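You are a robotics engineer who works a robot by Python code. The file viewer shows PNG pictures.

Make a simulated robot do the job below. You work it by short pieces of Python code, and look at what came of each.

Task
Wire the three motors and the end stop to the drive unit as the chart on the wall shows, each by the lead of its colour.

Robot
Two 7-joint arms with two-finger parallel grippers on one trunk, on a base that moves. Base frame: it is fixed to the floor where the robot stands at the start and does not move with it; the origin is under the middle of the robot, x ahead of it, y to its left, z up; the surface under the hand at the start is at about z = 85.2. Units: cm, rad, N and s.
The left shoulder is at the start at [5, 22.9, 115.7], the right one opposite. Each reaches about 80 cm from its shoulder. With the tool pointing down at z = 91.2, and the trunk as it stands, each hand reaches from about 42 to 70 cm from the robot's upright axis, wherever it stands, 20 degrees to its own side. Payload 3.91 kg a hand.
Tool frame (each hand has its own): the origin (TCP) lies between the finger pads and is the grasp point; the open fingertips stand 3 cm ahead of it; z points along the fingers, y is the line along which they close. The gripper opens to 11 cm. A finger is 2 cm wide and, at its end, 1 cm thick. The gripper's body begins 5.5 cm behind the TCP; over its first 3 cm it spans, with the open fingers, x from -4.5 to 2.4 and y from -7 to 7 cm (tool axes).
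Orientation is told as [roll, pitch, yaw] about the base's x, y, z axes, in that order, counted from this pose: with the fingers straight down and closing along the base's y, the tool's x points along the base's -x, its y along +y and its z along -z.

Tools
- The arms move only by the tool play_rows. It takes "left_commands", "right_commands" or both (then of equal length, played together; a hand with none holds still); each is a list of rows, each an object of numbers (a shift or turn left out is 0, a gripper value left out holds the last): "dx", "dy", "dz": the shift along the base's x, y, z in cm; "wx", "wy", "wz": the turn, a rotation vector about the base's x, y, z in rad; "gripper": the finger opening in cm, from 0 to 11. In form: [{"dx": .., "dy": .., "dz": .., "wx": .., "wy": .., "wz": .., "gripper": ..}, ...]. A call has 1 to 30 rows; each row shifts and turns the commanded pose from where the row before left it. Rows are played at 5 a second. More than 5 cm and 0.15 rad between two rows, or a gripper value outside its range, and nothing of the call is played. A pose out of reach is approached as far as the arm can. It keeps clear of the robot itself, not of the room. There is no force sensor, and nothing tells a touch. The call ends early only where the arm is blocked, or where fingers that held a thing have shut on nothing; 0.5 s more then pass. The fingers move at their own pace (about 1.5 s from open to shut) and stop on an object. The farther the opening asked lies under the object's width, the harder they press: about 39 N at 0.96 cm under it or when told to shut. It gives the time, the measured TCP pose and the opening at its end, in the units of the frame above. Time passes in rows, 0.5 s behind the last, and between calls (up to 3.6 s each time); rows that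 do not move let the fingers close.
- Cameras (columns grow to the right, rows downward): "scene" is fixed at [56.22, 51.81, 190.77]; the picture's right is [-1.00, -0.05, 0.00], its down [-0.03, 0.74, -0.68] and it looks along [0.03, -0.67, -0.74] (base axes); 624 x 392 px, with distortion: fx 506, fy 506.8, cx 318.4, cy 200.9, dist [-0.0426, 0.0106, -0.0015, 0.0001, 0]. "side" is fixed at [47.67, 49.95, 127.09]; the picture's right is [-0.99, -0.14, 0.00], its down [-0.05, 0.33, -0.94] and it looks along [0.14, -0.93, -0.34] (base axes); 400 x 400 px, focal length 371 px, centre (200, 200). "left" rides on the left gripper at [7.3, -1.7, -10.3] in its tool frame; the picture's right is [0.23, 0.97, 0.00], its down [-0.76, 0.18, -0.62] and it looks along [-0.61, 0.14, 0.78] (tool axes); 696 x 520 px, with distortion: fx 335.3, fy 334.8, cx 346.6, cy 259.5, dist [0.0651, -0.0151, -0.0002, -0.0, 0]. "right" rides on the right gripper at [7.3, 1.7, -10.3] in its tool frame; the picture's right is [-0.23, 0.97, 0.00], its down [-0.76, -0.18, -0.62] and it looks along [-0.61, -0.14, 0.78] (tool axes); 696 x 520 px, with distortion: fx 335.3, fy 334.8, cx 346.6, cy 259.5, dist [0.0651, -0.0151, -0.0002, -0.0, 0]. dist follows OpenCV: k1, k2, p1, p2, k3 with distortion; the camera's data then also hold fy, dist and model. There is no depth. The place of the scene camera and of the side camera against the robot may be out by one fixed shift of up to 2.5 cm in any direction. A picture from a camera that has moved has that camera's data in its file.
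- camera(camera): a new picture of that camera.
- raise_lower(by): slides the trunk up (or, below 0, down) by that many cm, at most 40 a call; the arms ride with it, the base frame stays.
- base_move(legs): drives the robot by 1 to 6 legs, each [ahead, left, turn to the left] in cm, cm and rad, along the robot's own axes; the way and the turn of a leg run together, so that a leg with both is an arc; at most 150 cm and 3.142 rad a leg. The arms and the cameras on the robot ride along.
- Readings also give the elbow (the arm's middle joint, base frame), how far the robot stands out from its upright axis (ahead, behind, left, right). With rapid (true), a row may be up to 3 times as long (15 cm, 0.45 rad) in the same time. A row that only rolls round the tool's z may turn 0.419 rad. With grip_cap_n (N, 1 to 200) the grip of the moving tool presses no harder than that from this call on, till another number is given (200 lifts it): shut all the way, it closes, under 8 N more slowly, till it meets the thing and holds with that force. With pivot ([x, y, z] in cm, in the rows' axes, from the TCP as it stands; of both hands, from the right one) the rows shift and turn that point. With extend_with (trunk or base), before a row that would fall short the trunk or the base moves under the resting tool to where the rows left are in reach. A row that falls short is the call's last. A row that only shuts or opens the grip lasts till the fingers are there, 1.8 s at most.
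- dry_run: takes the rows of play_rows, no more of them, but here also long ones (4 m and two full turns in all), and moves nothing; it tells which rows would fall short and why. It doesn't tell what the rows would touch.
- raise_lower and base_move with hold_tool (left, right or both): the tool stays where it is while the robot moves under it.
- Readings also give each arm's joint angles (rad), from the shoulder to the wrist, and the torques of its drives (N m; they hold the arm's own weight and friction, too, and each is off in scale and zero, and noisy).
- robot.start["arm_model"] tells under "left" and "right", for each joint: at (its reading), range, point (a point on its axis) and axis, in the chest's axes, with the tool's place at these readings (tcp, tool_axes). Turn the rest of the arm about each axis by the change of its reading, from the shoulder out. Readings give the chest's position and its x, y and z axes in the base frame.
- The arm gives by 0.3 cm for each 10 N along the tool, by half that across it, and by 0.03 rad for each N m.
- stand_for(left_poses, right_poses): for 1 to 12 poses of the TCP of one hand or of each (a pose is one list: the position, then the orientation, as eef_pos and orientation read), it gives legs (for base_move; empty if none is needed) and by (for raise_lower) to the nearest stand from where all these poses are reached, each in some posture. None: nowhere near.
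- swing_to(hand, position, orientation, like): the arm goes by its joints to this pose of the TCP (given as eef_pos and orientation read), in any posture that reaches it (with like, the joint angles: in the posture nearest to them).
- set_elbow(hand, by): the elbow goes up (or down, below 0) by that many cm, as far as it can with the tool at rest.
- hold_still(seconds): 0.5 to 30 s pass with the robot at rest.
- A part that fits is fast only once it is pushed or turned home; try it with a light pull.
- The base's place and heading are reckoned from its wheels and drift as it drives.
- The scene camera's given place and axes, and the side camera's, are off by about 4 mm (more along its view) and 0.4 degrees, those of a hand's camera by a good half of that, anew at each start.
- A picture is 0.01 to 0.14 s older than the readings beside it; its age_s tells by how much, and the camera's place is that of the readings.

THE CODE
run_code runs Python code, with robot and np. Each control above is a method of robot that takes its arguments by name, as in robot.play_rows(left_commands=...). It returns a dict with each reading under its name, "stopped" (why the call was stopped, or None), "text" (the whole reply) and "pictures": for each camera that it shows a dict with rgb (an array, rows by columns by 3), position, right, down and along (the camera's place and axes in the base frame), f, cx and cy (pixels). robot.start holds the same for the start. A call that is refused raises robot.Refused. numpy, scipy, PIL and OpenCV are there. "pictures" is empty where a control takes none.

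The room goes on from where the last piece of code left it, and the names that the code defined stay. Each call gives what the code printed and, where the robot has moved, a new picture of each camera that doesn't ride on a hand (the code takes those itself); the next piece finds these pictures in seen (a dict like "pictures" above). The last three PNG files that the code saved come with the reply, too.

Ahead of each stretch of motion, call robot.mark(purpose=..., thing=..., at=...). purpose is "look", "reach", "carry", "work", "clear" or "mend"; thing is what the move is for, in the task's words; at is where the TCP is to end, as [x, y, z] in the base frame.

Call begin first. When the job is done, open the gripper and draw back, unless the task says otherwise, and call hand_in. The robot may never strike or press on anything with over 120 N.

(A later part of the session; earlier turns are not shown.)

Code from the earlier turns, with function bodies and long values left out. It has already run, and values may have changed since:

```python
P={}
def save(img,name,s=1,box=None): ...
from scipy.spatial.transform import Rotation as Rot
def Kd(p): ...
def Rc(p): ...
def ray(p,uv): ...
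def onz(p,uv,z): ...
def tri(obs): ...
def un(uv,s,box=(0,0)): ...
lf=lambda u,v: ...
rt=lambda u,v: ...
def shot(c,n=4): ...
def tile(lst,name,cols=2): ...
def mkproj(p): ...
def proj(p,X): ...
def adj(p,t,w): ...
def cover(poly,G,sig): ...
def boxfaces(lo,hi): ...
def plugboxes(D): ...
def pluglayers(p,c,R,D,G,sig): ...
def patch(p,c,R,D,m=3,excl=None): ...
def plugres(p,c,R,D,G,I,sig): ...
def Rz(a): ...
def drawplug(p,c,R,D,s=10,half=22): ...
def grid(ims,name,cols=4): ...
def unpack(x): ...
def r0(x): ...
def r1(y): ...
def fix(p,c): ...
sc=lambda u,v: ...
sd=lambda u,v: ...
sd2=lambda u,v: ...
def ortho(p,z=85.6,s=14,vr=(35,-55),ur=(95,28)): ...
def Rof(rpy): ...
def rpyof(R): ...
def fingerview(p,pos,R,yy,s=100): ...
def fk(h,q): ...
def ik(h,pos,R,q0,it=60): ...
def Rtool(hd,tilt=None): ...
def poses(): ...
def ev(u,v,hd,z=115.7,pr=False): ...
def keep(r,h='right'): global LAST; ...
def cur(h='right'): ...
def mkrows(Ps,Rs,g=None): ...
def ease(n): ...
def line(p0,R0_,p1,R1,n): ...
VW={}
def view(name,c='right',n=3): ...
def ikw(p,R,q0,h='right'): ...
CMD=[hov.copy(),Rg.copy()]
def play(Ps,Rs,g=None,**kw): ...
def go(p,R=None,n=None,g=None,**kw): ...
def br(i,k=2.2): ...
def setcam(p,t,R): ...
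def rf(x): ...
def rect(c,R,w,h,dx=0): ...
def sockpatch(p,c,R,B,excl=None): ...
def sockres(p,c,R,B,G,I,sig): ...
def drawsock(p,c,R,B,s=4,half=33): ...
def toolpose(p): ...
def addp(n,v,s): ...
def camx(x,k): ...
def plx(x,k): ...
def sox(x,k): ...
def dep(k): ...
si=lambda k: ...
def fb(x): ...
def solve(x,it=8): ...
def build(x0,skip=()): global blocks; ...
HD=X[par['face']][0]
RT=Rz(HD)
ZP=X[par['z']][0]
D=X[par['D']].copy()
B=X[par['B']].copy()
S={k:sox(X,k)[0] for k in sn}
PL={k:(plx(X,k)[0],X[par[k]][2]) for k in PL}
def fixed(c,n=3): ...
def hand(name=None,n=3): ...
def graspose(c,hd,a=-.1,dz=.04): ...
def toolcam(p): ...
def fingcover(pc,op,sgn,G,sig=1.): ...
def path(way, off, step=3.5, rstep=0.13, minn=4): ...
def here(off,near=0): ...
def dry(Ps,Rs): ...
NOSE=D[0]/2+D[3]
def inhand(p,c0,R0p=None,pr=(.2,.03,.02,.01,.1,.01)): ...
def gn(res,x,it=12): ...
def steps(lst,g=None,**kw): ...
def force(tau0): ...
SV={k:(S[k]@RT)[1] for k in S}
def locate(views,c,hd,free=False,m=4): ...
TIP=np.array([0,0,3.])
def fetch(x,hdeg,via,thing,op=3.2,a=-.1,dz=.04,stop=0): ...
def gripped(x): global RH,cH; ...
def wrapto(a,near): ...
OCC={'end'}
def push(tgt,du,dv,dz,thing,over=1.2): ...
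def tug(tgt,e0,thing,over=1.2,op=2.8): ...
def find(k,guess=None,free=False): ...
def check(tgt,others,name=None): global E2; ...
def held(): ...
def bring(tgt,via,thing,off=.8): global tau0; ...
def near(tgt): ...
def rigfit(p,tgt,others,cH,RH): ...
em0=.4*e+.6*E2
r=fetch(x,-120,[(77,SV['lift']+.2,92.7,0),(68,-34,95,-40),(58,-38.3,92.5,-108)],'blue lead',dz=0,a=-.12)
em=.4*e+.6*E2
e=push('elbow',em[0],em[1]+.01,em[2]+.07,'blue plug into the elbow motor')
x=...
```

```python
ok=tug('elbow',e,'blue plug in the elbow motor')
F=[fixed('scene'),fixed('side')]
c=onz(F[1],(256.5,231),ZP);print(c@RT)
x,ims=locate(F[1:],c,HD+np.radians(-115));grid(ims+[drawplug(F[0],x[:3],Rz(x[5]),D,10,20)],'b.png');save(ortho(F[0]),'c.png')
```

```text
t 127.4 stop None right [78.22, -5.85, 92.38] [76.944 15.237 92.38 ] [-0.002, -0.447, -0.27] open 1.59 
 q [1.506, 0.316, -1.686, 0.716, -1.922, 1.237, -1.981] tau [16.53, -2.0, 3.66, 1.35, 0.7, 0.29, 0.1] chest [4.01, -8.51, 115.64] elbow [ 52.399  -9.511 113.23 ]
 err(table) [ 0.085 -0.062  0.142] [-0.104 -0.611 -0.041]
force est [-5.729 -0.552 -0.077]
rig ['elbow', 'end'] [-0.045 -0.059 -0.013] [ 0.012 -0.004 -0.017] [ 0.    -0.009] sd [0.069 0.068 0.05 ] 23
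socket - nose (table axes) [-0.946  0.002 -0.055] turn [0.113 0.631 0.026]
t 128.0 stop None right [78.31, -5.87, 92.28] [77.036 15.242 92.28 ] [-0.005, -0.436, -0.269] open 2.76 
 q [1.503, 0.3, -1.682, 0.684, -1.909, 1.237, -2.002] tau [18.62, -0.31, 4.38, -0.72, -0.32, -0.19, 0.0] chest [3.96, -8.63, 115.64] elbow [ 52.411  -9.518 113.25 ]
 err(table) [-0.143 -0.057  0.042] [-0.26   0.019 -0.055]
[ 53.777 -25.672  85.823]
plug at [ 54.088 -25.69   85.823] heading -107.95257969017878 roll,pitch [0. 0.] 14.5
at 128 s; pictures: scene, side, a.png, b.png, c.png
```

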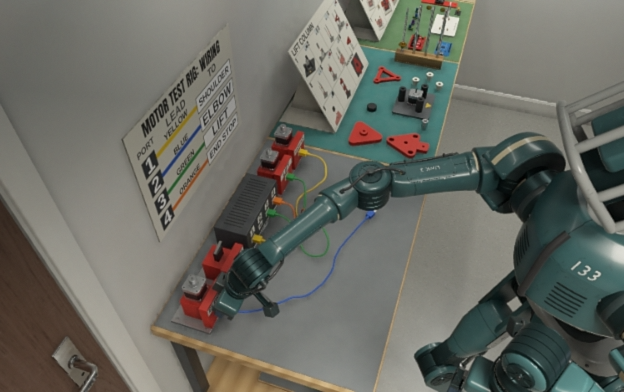

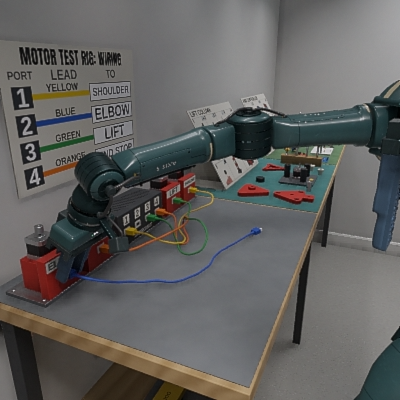

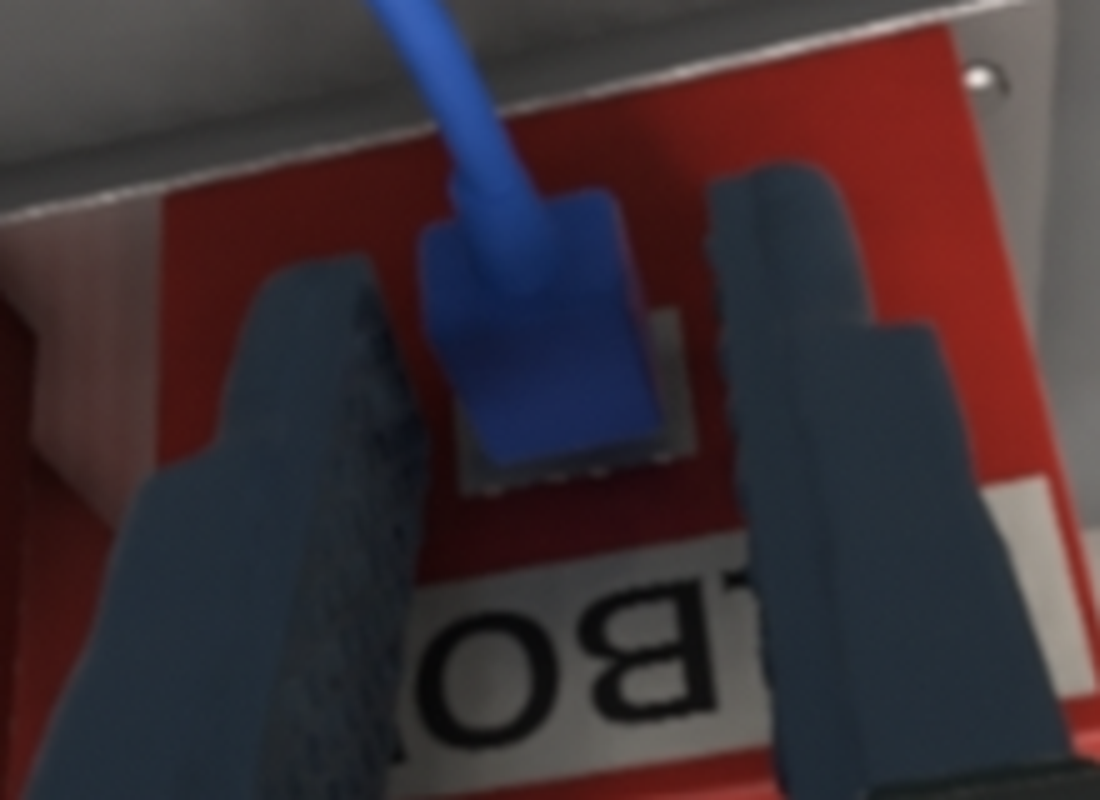

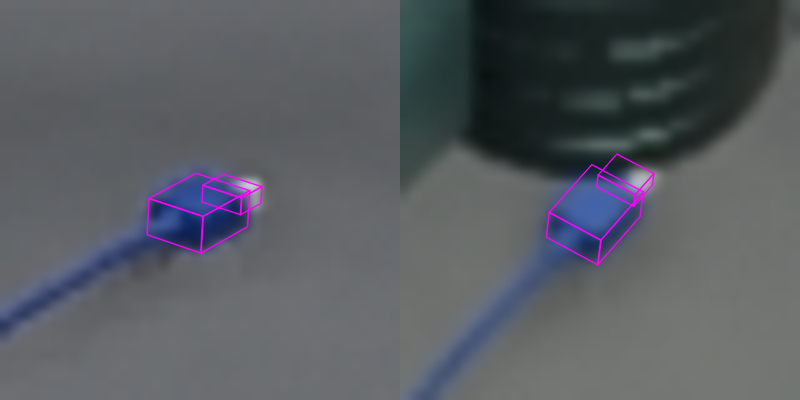

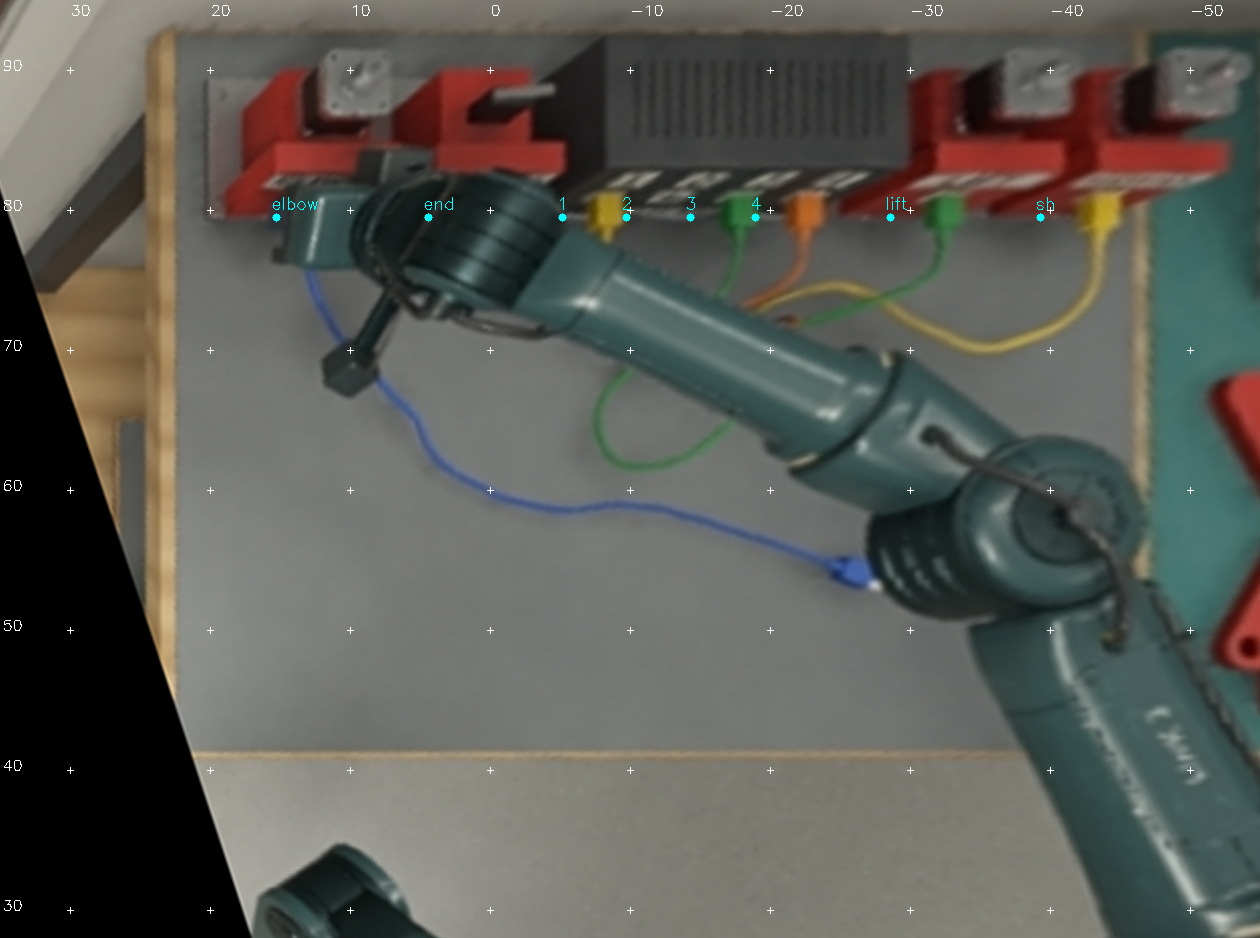

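```python
r=fetch(x,-111,[(77,SV['elbow']+.1,92.7,0),(68,8,95.5,-25),(56,-21,93.5,-98)],'blue lead',dz=0,a=-.15,stop=1)
p=hand()
xf,ims2=locate([p,fixed('side')],x[:3],HD+np.radians(-111),free=True,m=5)
x,ims=locate([p],x[:3],HD+np.radians(-111),m=7);grid(ims+ims2+[p['rgb']],'a.png',2)
```

```text
20 rows: every row is in reach
t 132.4 stop None right [45.89, -37.94, 92.03] [ 54.351 -24.317  92.03 ] [0.002, -0.434, -2.206] open 3.19 
 q [1.635, 1.513, -1.862, 2.086, -1.665, 1.806, 0.04] tau [6.55, -0.8, 5.44, 0.23, 0.1, 0.4, -0.01] chest [3.97, -8.64, 115.69] elbow [ 46.138 -43.972 115.49 ]
 err(table) [-0.246  0.049 -0.011] [ 0.088 -0.145  0.132]
plug at [ 54.003 -25.688  85.776] heading -110.33162840343742 roll,pitch [ 3.11  -0.694] 197.5
plug at [ 54.009 -25.641  85.823] heading -110.69657418434487 roll,pitch [0. 0.] 236.2
at 132 s; pictures: scene, side, a.png
```

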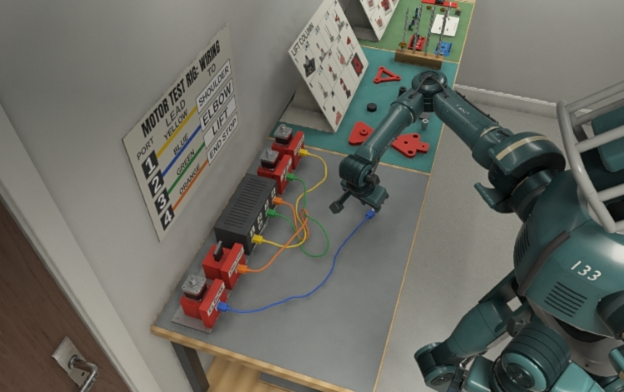

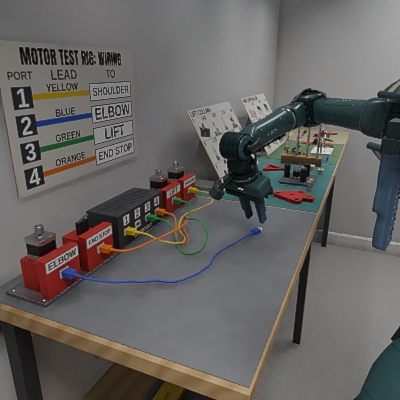

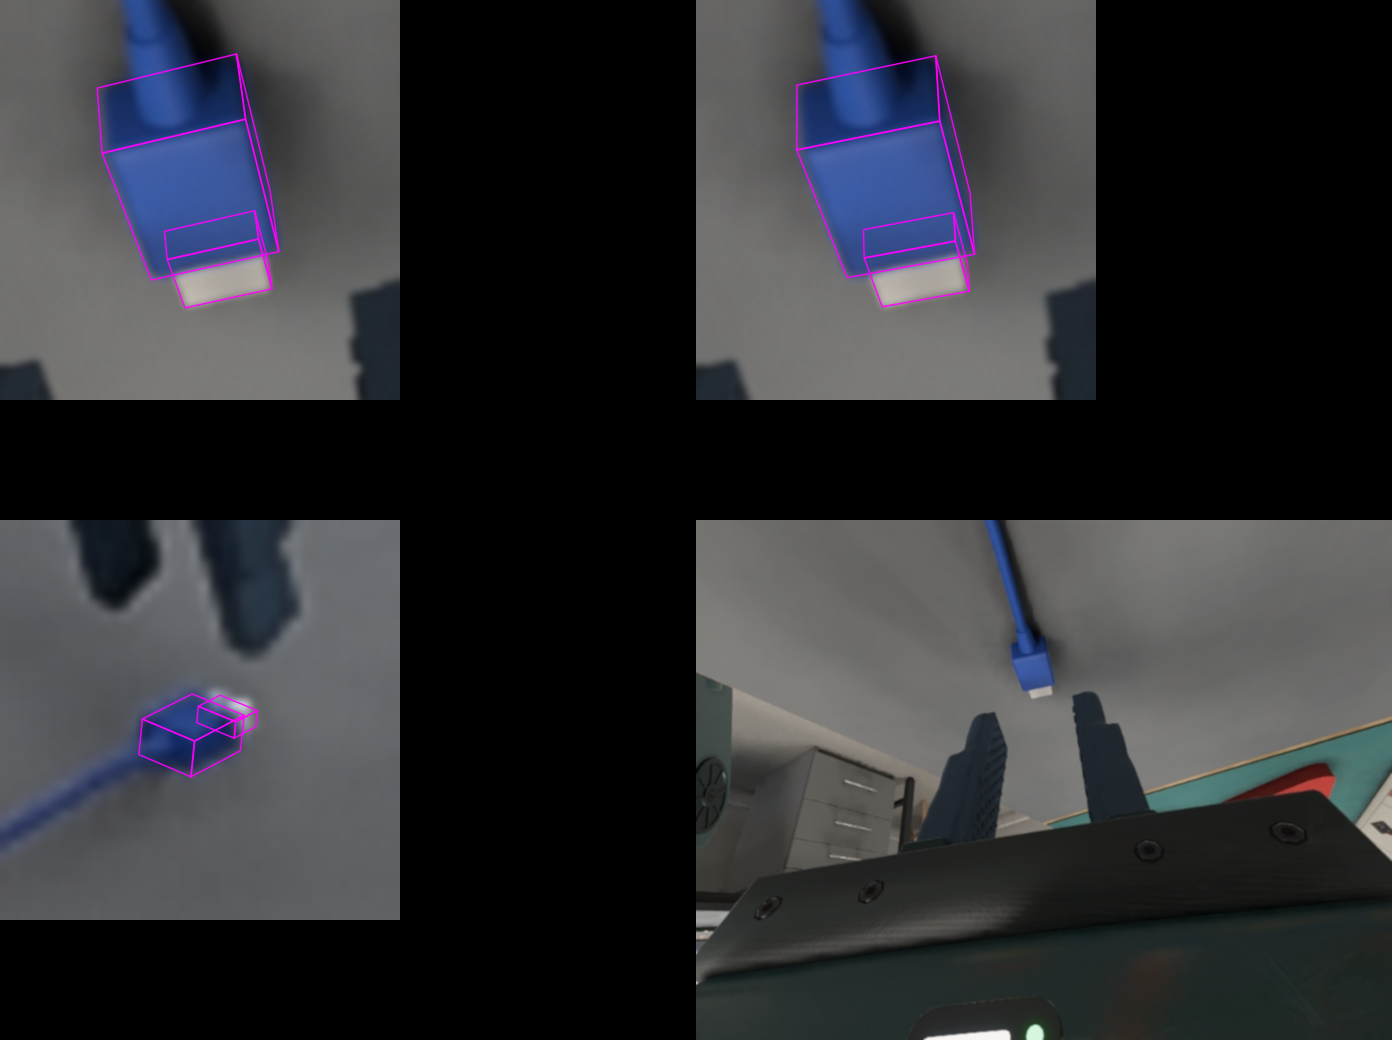

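```python
gp,Rg=graspose(x[:3],x[5],a=-.15,dz=0);gp=gp+(CMD[0]-p['t'])*[1,1,0]
robot.mark(purpose='reach',thing='blue lead',at=gp.tolist())
Ps,Rs=line(CMD[0],CMD[1],gp,Rg,3)
play(Ps+[gp]*2,Rs+[Rg]*2,[3.2]*4+[0])
im=gripped(x);grid([im],'c.png')
if held():
    e=bring('2',[(54.4,-25.5,90,-104),(61,-18,94,-50),(70,-10.2,92.8,-4)],'blue lead to port 2',off=.7)
    save(ortho(fixed('scene')),'c.png')
```

```text
t 134.1 stop None right [46.09, -37.99, 88.49] [ 54.557 -24.312  88.49 ] [0.0, -0.438, -2.204] open 1.57 
 q [1.559, 1.475, -1.902, 2.046, -1.712, 1.703, 0.049] tau [6.8, -0.48, 5.26, 0.65, -0.01, 0.34, 0.01] chest [3.96, -8.63, 115.69] elbow [ 46.628 -43.307 114.81 ]
 err(table) [-0.142 -0.053 -0.051] [-0.089  0.034 -0.105]
expected [-0.113 -0.096  3.002]
in hand [-0.187  0.008  3.046] d(plug axes) [ 0.086 -0.012 -0.008] rot [0.426 0.642 0.36 ] sd [0.029 0.009 0.019 0.008 0.005 0.005] 49
20 rows: every row is in reach
t 138.6 stop None right [69.61, -29.41, 92.2] [74.934 -9.767 92.2  ] [-0.002, -0.441, -0.263] open 1.57 
 q [1.653, 1.159, -1.873, 1.62, -1.976, 1.173, -1.897] tau [11.79, -0.03, 6.1, -0.16, -0.43, -0.34, 0.1] chest [3.96, -8.63, 115.65] elbow [ 52.419 -35.291 116.17 ]
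 err(table) [-0.246  0.029 -0.13 ] [-0.103 -0.268  0.361]
in hand [-0.15  -0.002  3.043] d(plug axes) [-0.035 -0.01  -0.014] rot [ 0.03  -0.589 -0.634] sd [0.025 0.008 0.017 0.008 0.005 0.003] 142
rig ['2', '1', '3', '4', 'lift'] [ 0.01   0.038 -0.008] [-0.043 -0.019 -0.006] [ 0.026  0.058 -0.007 -0.072  0.001] sd [0.039 0.025 0.022] 186
socket - nose (table axes) [ 0.941  0.066 -0.001] turn [ 0.074  0.198 -0.389]
with the plug as seen now [ 0.976  0.099 -0.008]
at 139 s; pictures: scene, side, b.png, a.png, c.png
```

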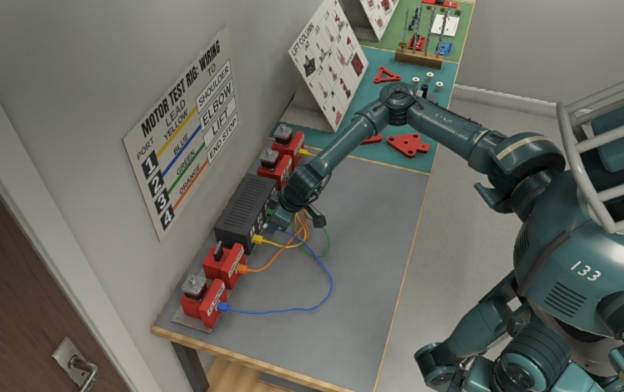

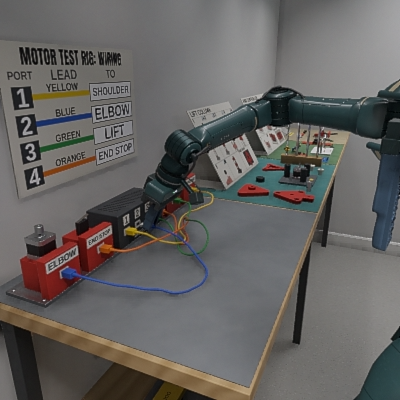

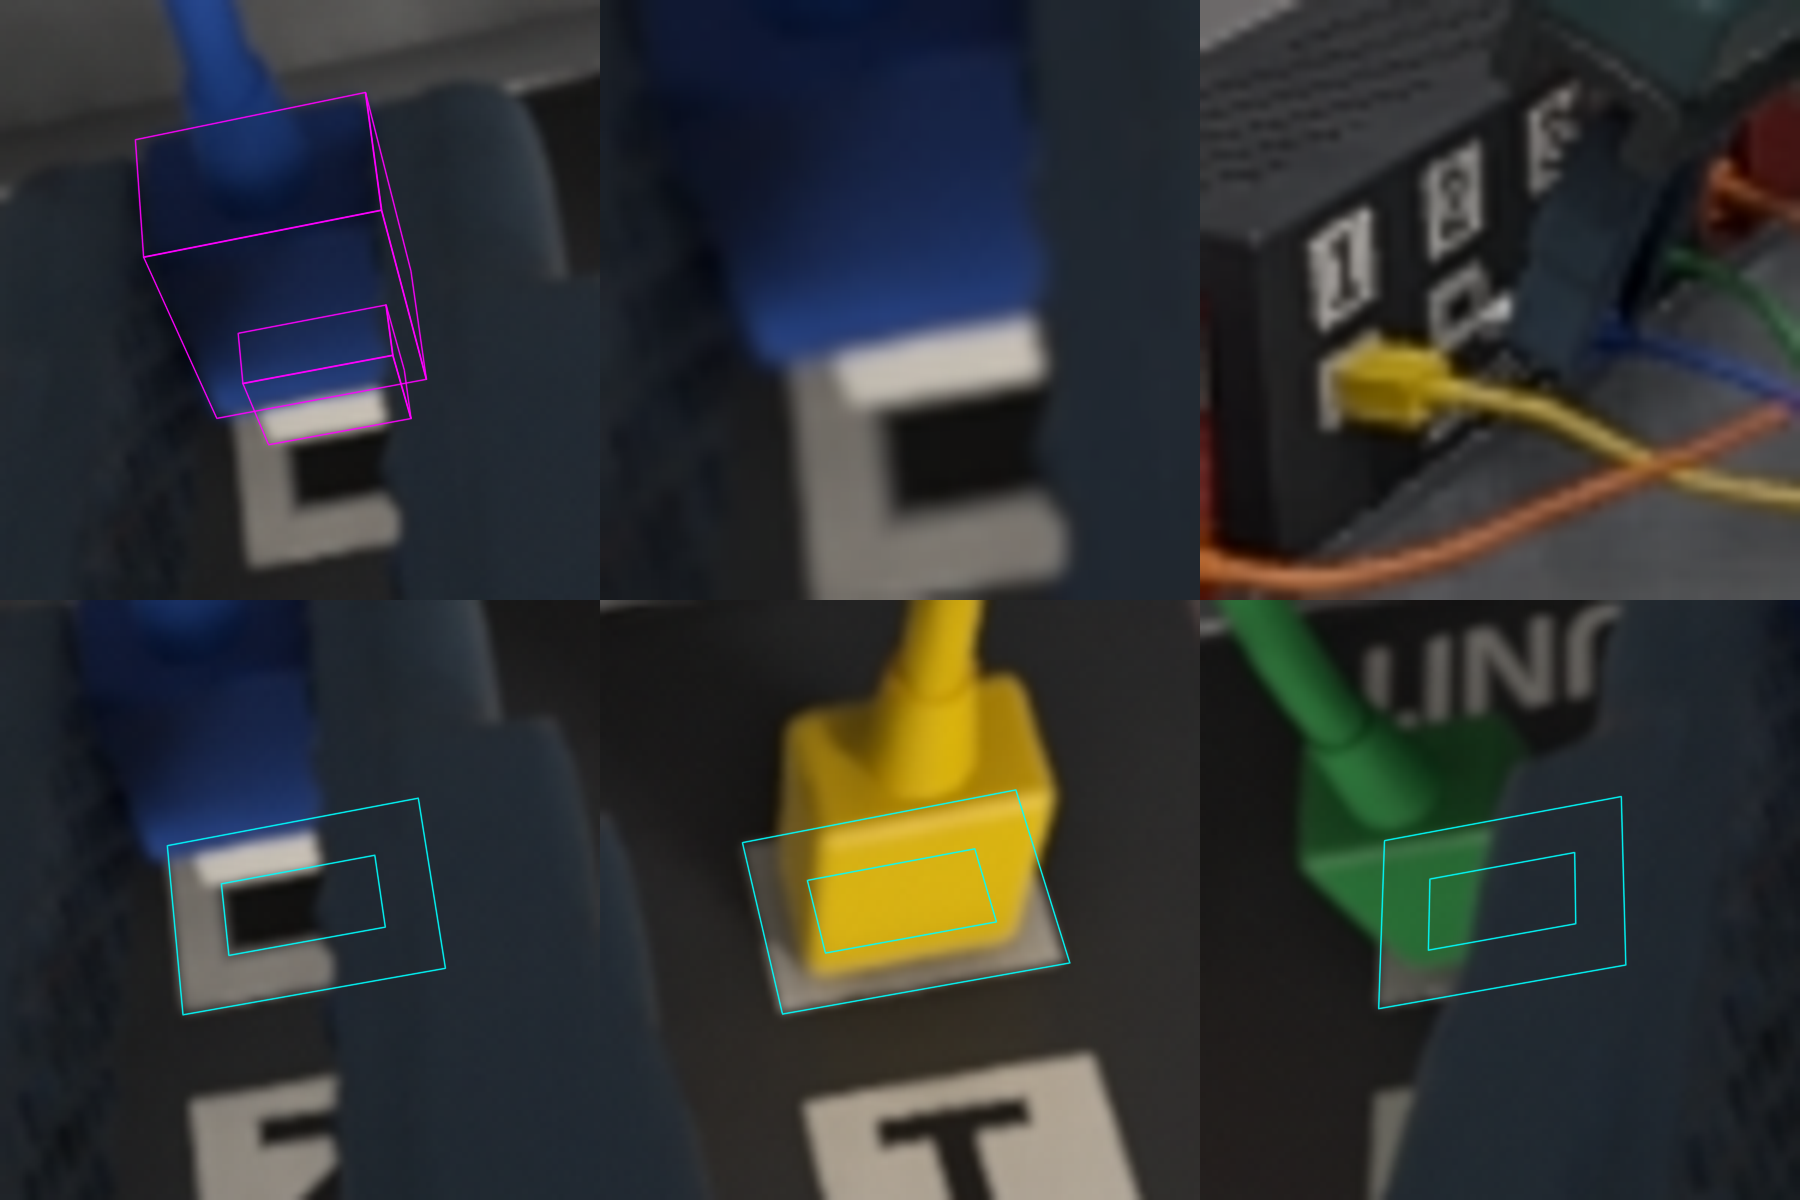

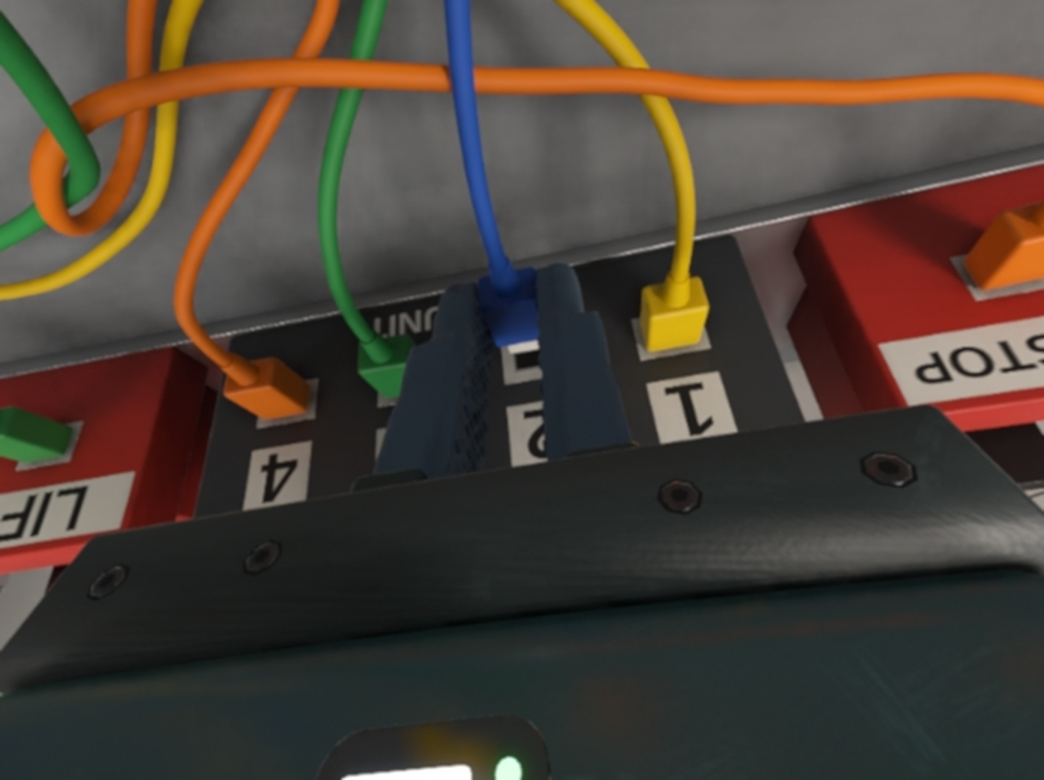

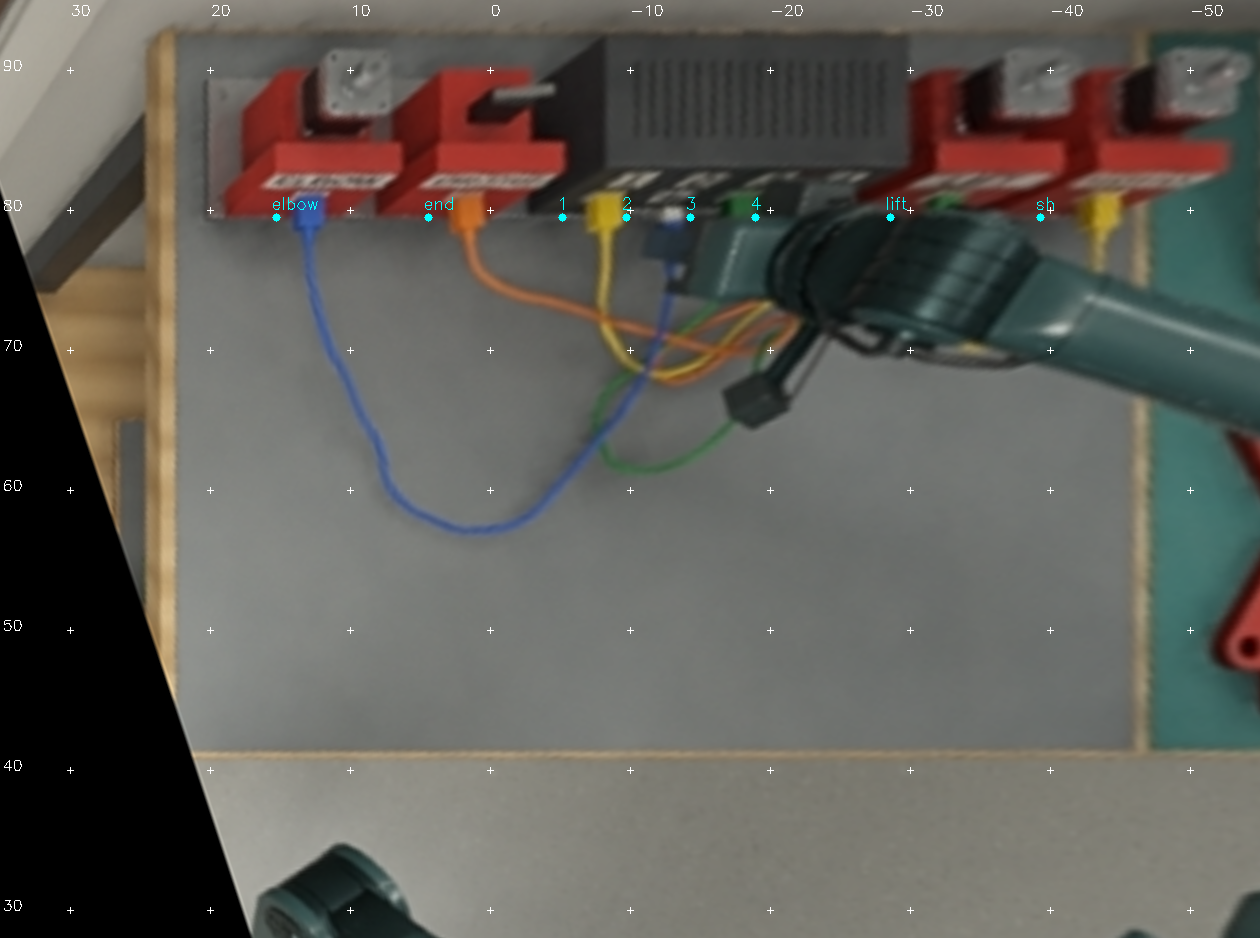

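```python
em=.4*e+.6*E2;print(em)
e=push('2',em[0],em[1],em[2]+.05,'blue plug into port 2')
if .5*e[0]+.866*e[2]<-.42:
    ok=tug('2',e,'blue plug in port 2')
    save(VW['seat_2']['rgb'],'c.png',2.5,(0,0,696,380))
```

```text
[ 0.962  0.086 -0.005]
t 140.6 stop None right [71.4, -29.88, 92.46] [76.785 -9.742 92.46 ] [-0.007, -0.41, -0.26] open 1.57 
 q [1.641, 1.11, -1.857, 1.494, -1.904, 1.164, -1.995] tau [16.74, 0.33, 8.87, -7.79, -4.06, -2.67, 0.02] chest [3.6, -8.48, 115.62] elbow [ 52.868 -33.952 116.49 ]
 err(table) [-1.415 -0.031  0.085] [-0.373  1.507  0.416]
force est [28.262  4.405 -3.451]
in hand [-0.143  0.014  3.032] d(plug axes) [-0.046  0.006 -0.006] rot [ 0.093  1.023 -0.227] sd [0.025 0.01  0.017 0.008 0.012 0.005] 97
rig ['2', '1', '3', '4', 'lift'] [-0.048 -0.046  0.025] [ 0.053 -0.025 -0.05 ] [-0.     0.065 -0.021 -0.057  0.005] sd [0.038 0.029 0.027] 185
socket - nose (table axes) [-0.862 -0.061 -0.075] turn [ 0.434 -1.458 -0.477]
with the plug as seen now [-0.815 -0.058 -0.034]
t 141.5 stop None right [71.49, -29.87, 92.46] [76.869 -9.708 92.46 ] [0.001, -0.446, -0.266] open 1.57 
 q [1.641, 1.133, -1.857, 1.545, -1.958, 1.154, -1.943] tau [10.82, -0.32, 6.5, 1.04, 0.45, 0.23, 0.02] chest [3.93, -8.57, 115.69] elbow [ 52.731 -34.395 116.13 ]
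 err(table) [0.17  0.002 0.085] [ 0.053 -0.554  0.262]
force est [-5.092 -0.457  1.187]
rig ['2', '1', '3', '4', 'lift'] [ 0.096 -0.01   0.082] [-0.007 -0.027 -0.041] [-0.     0.081 -0.02  -0.065  0.002] sd [0.036 0.028 0.024] 217
socket - nose (table axes) [-0.831 -0.064 -0.122] turn [-0.039  0.497 -0.259]
t 142.2 stop None right [71.5, -29.88, 92.47] [76.881 -9.715 92.47 ] [-0.003, -0.437, -0.265] open 2.76 
 q [1.639, 1.127, -1.855, 1.532, -1.946, 1.157, -1.955] tau [12.27, -1.1, 6.31, -0.69, -0.28, -0.12, 0.02] chest [3.85, -8.47, 115.71] elbow [ 52.632 -34.111 116.35 ]
 err(table) [-0.138 -0.005  0.095] [-0.156 -0.039  0.222]
at 142 s; pictures: scene, side, b.png, a.png, c.png
```

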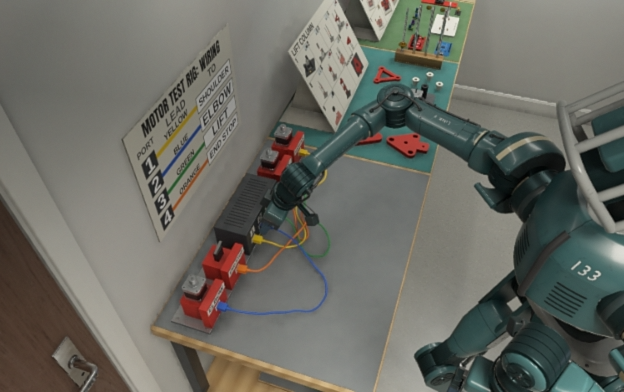

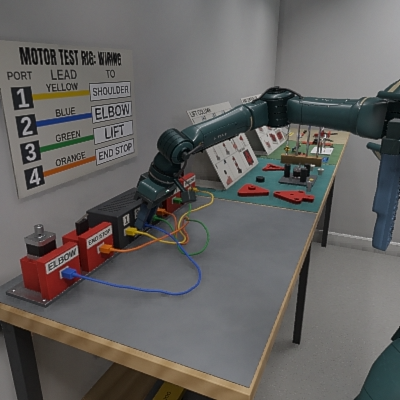

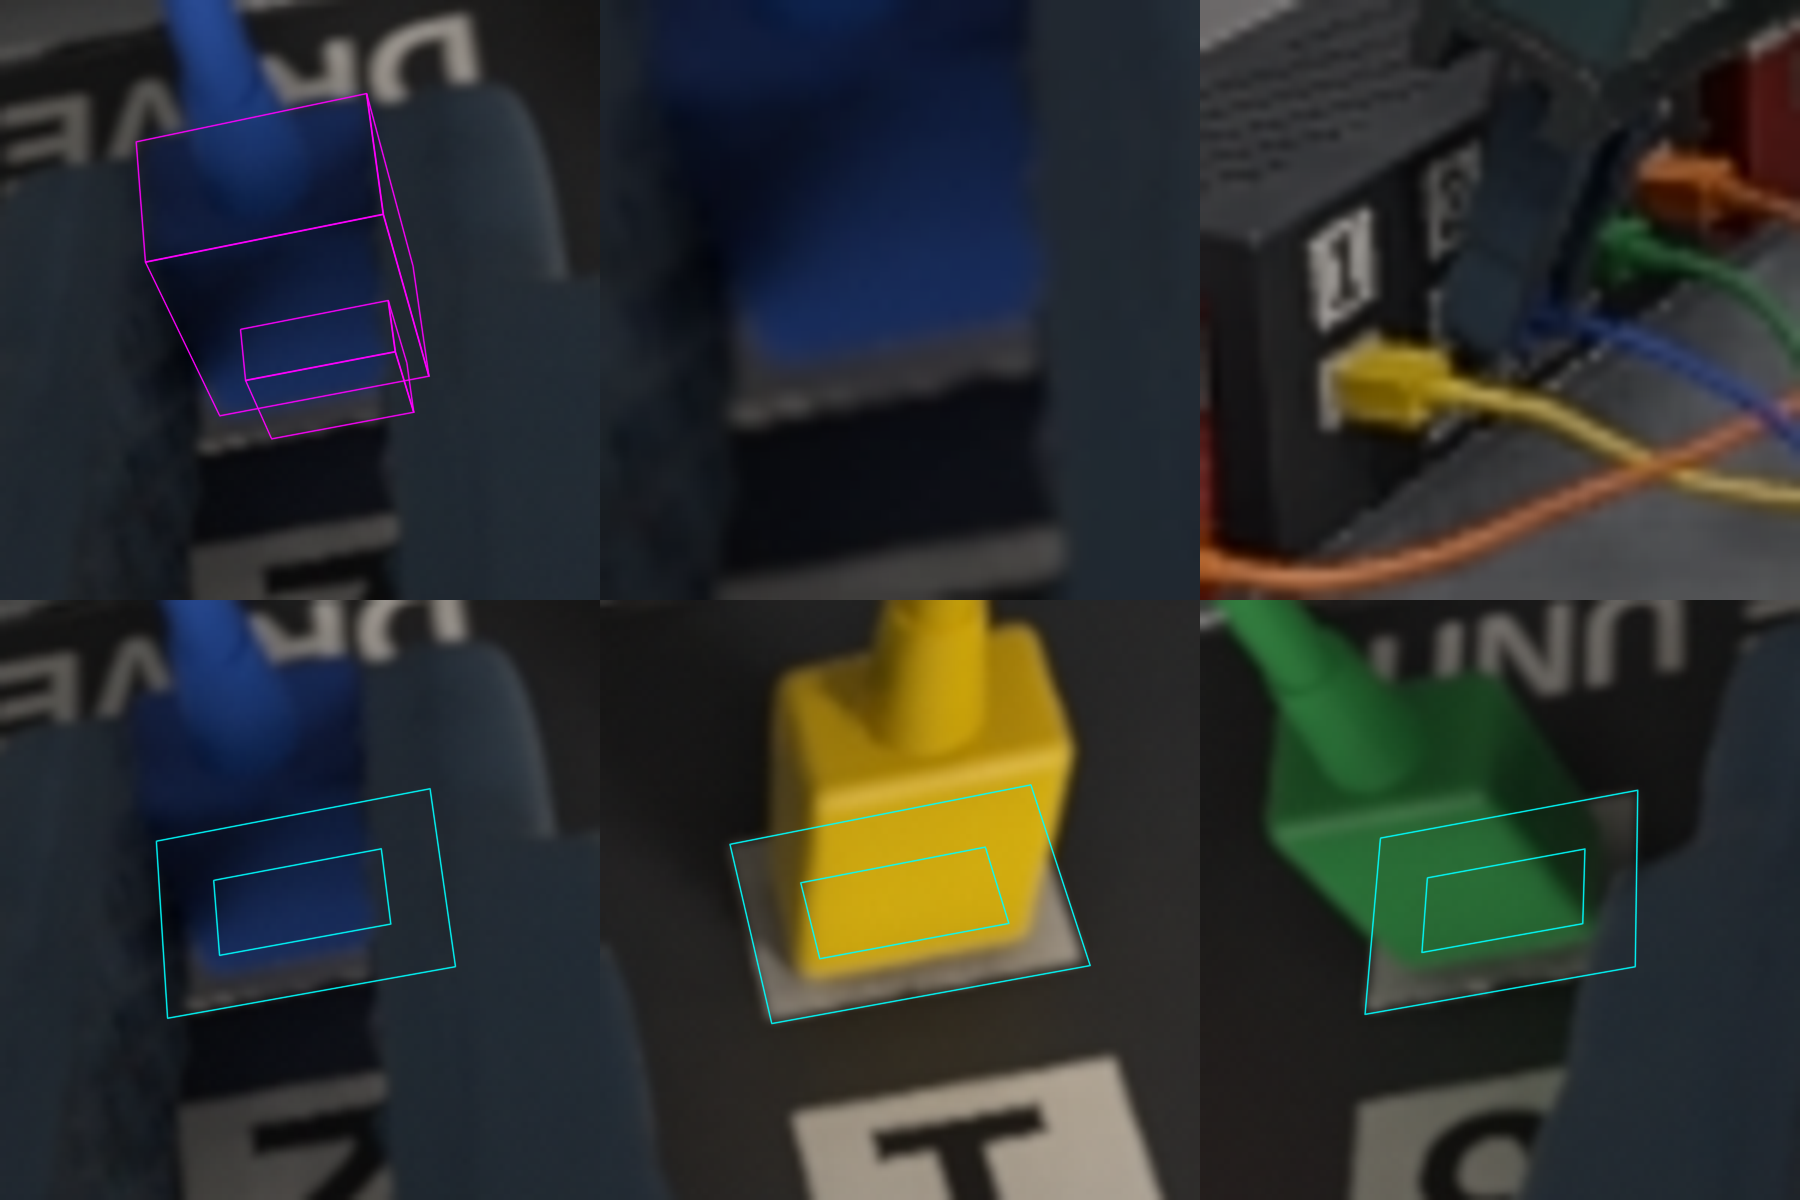

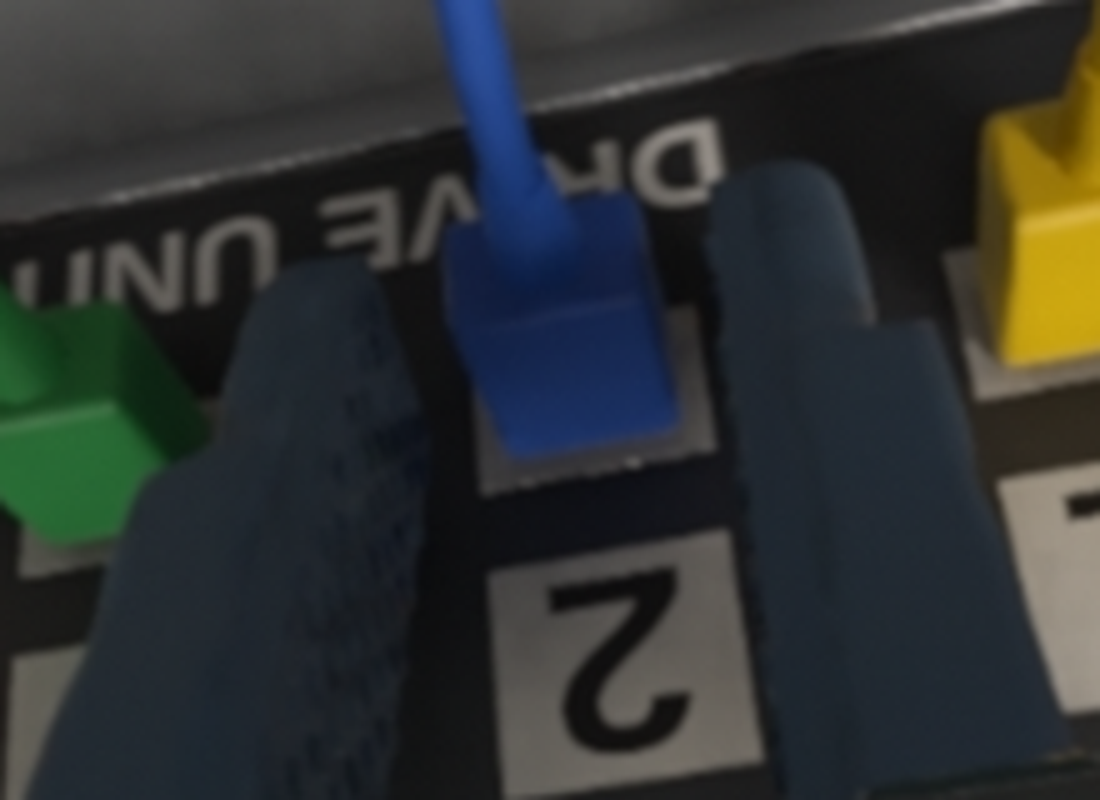

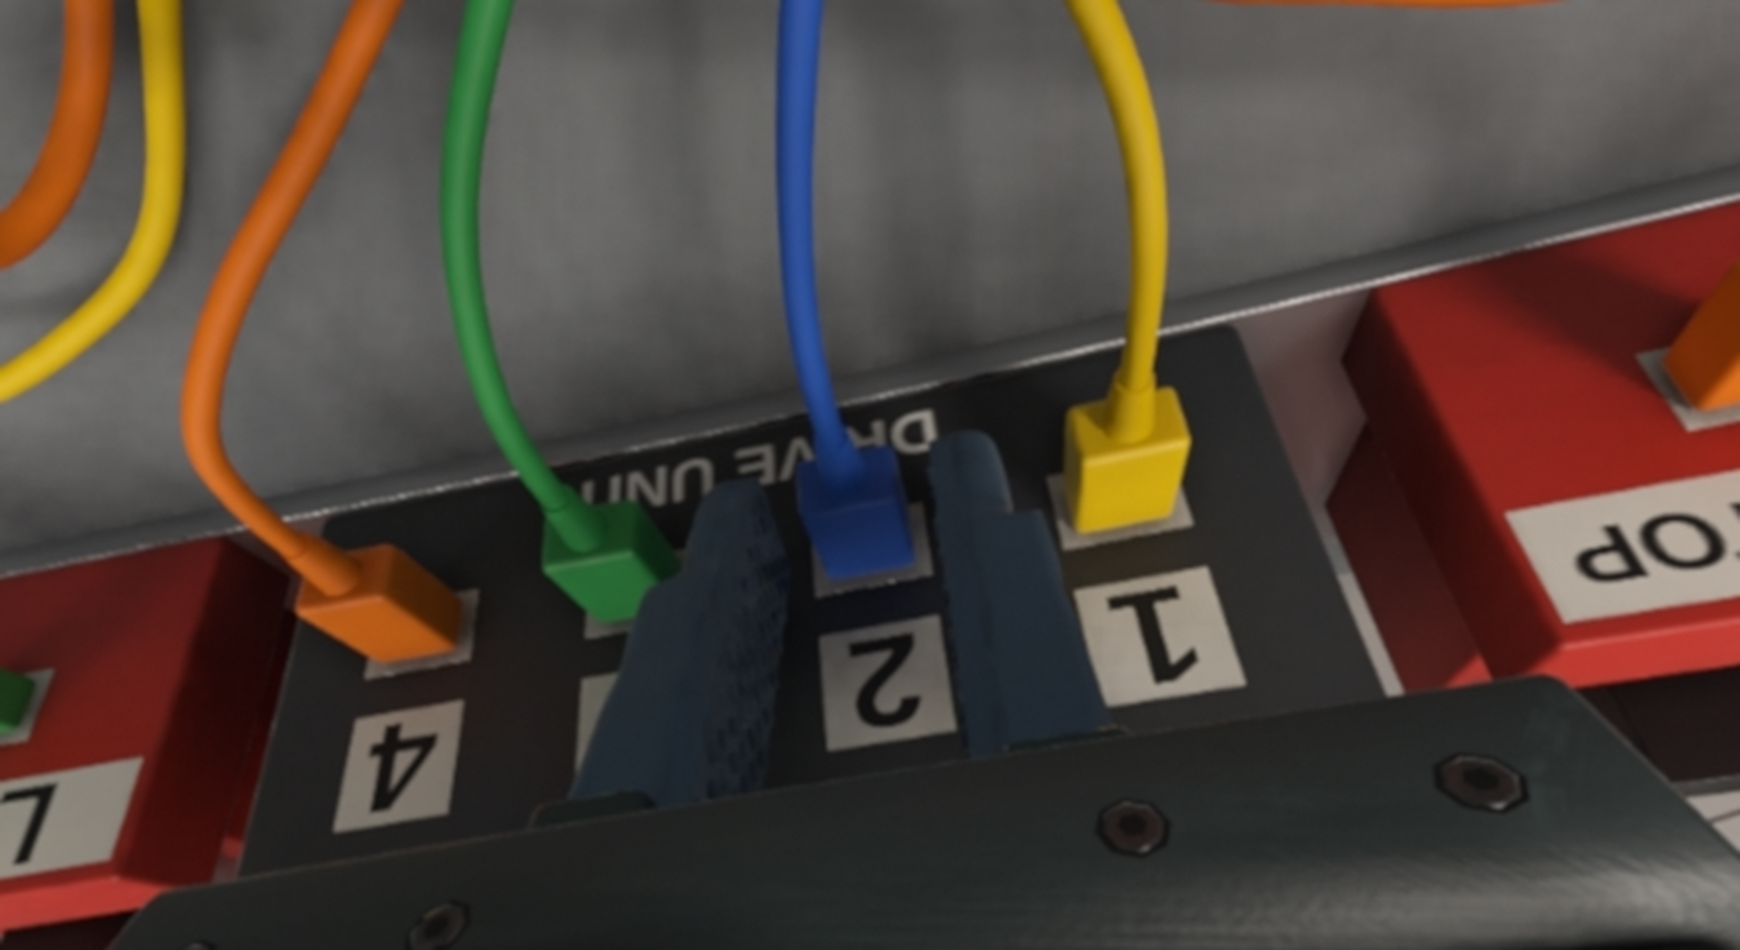

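```python
h=here(TIP,0)
Ps,Rs=path([h,(77,h[1],93,0),(60,-11,104,0,15)],TIP)
g=[2.8 if (p_+R_@TIP)[2]<95 else 11 for p_,R_ in zip(Ps[1:],Rs[1:])]
if dry(Ps,Rs):
    robot.mark(purpose='clear',thing='hand clear of the wired rig',at=Ps[-1].tolist())
    play(Ps,Rs,g)
    p=hand('final');F=[fixed('scene'),fixed('side')]
    save(p['rgb'][::-1,::-1].copy(),'a.png',2.5,(0,140,696,520))
    save(F[1]['rgb'],'b.png',8,(10,160,230,310))
    a=P['scene']['rgb'];b=F[0]['rgb']
    tile([(a,(140,0,470,392),2.7),(b,(140,0,470,392),2.7)],'c.png')
```

```text
8 rows: every row is in reach
t 144.2 stop None right [53.73, -26.62, 106.92] [ 58.885 -11.316 106.92 ] [0.001, -0.264, -0.264] open 11.0 
 q [1.993, 1.335, -1.698, 2.124, -1.6, 1.724, -1.724] tau [7.91, -4.15, 5.7, -1.33, -0.19, -0.03, -0.01] chest [3.89, -8.48, 115.56] elbow [ 49.205 -40.134 119.15 ]
 err(table) [-0.338 -0.316  0.022] [ 0.056 -0.126  0.367]
at 144 s; pictures: scene, side, a.png, b.png, c.png
```

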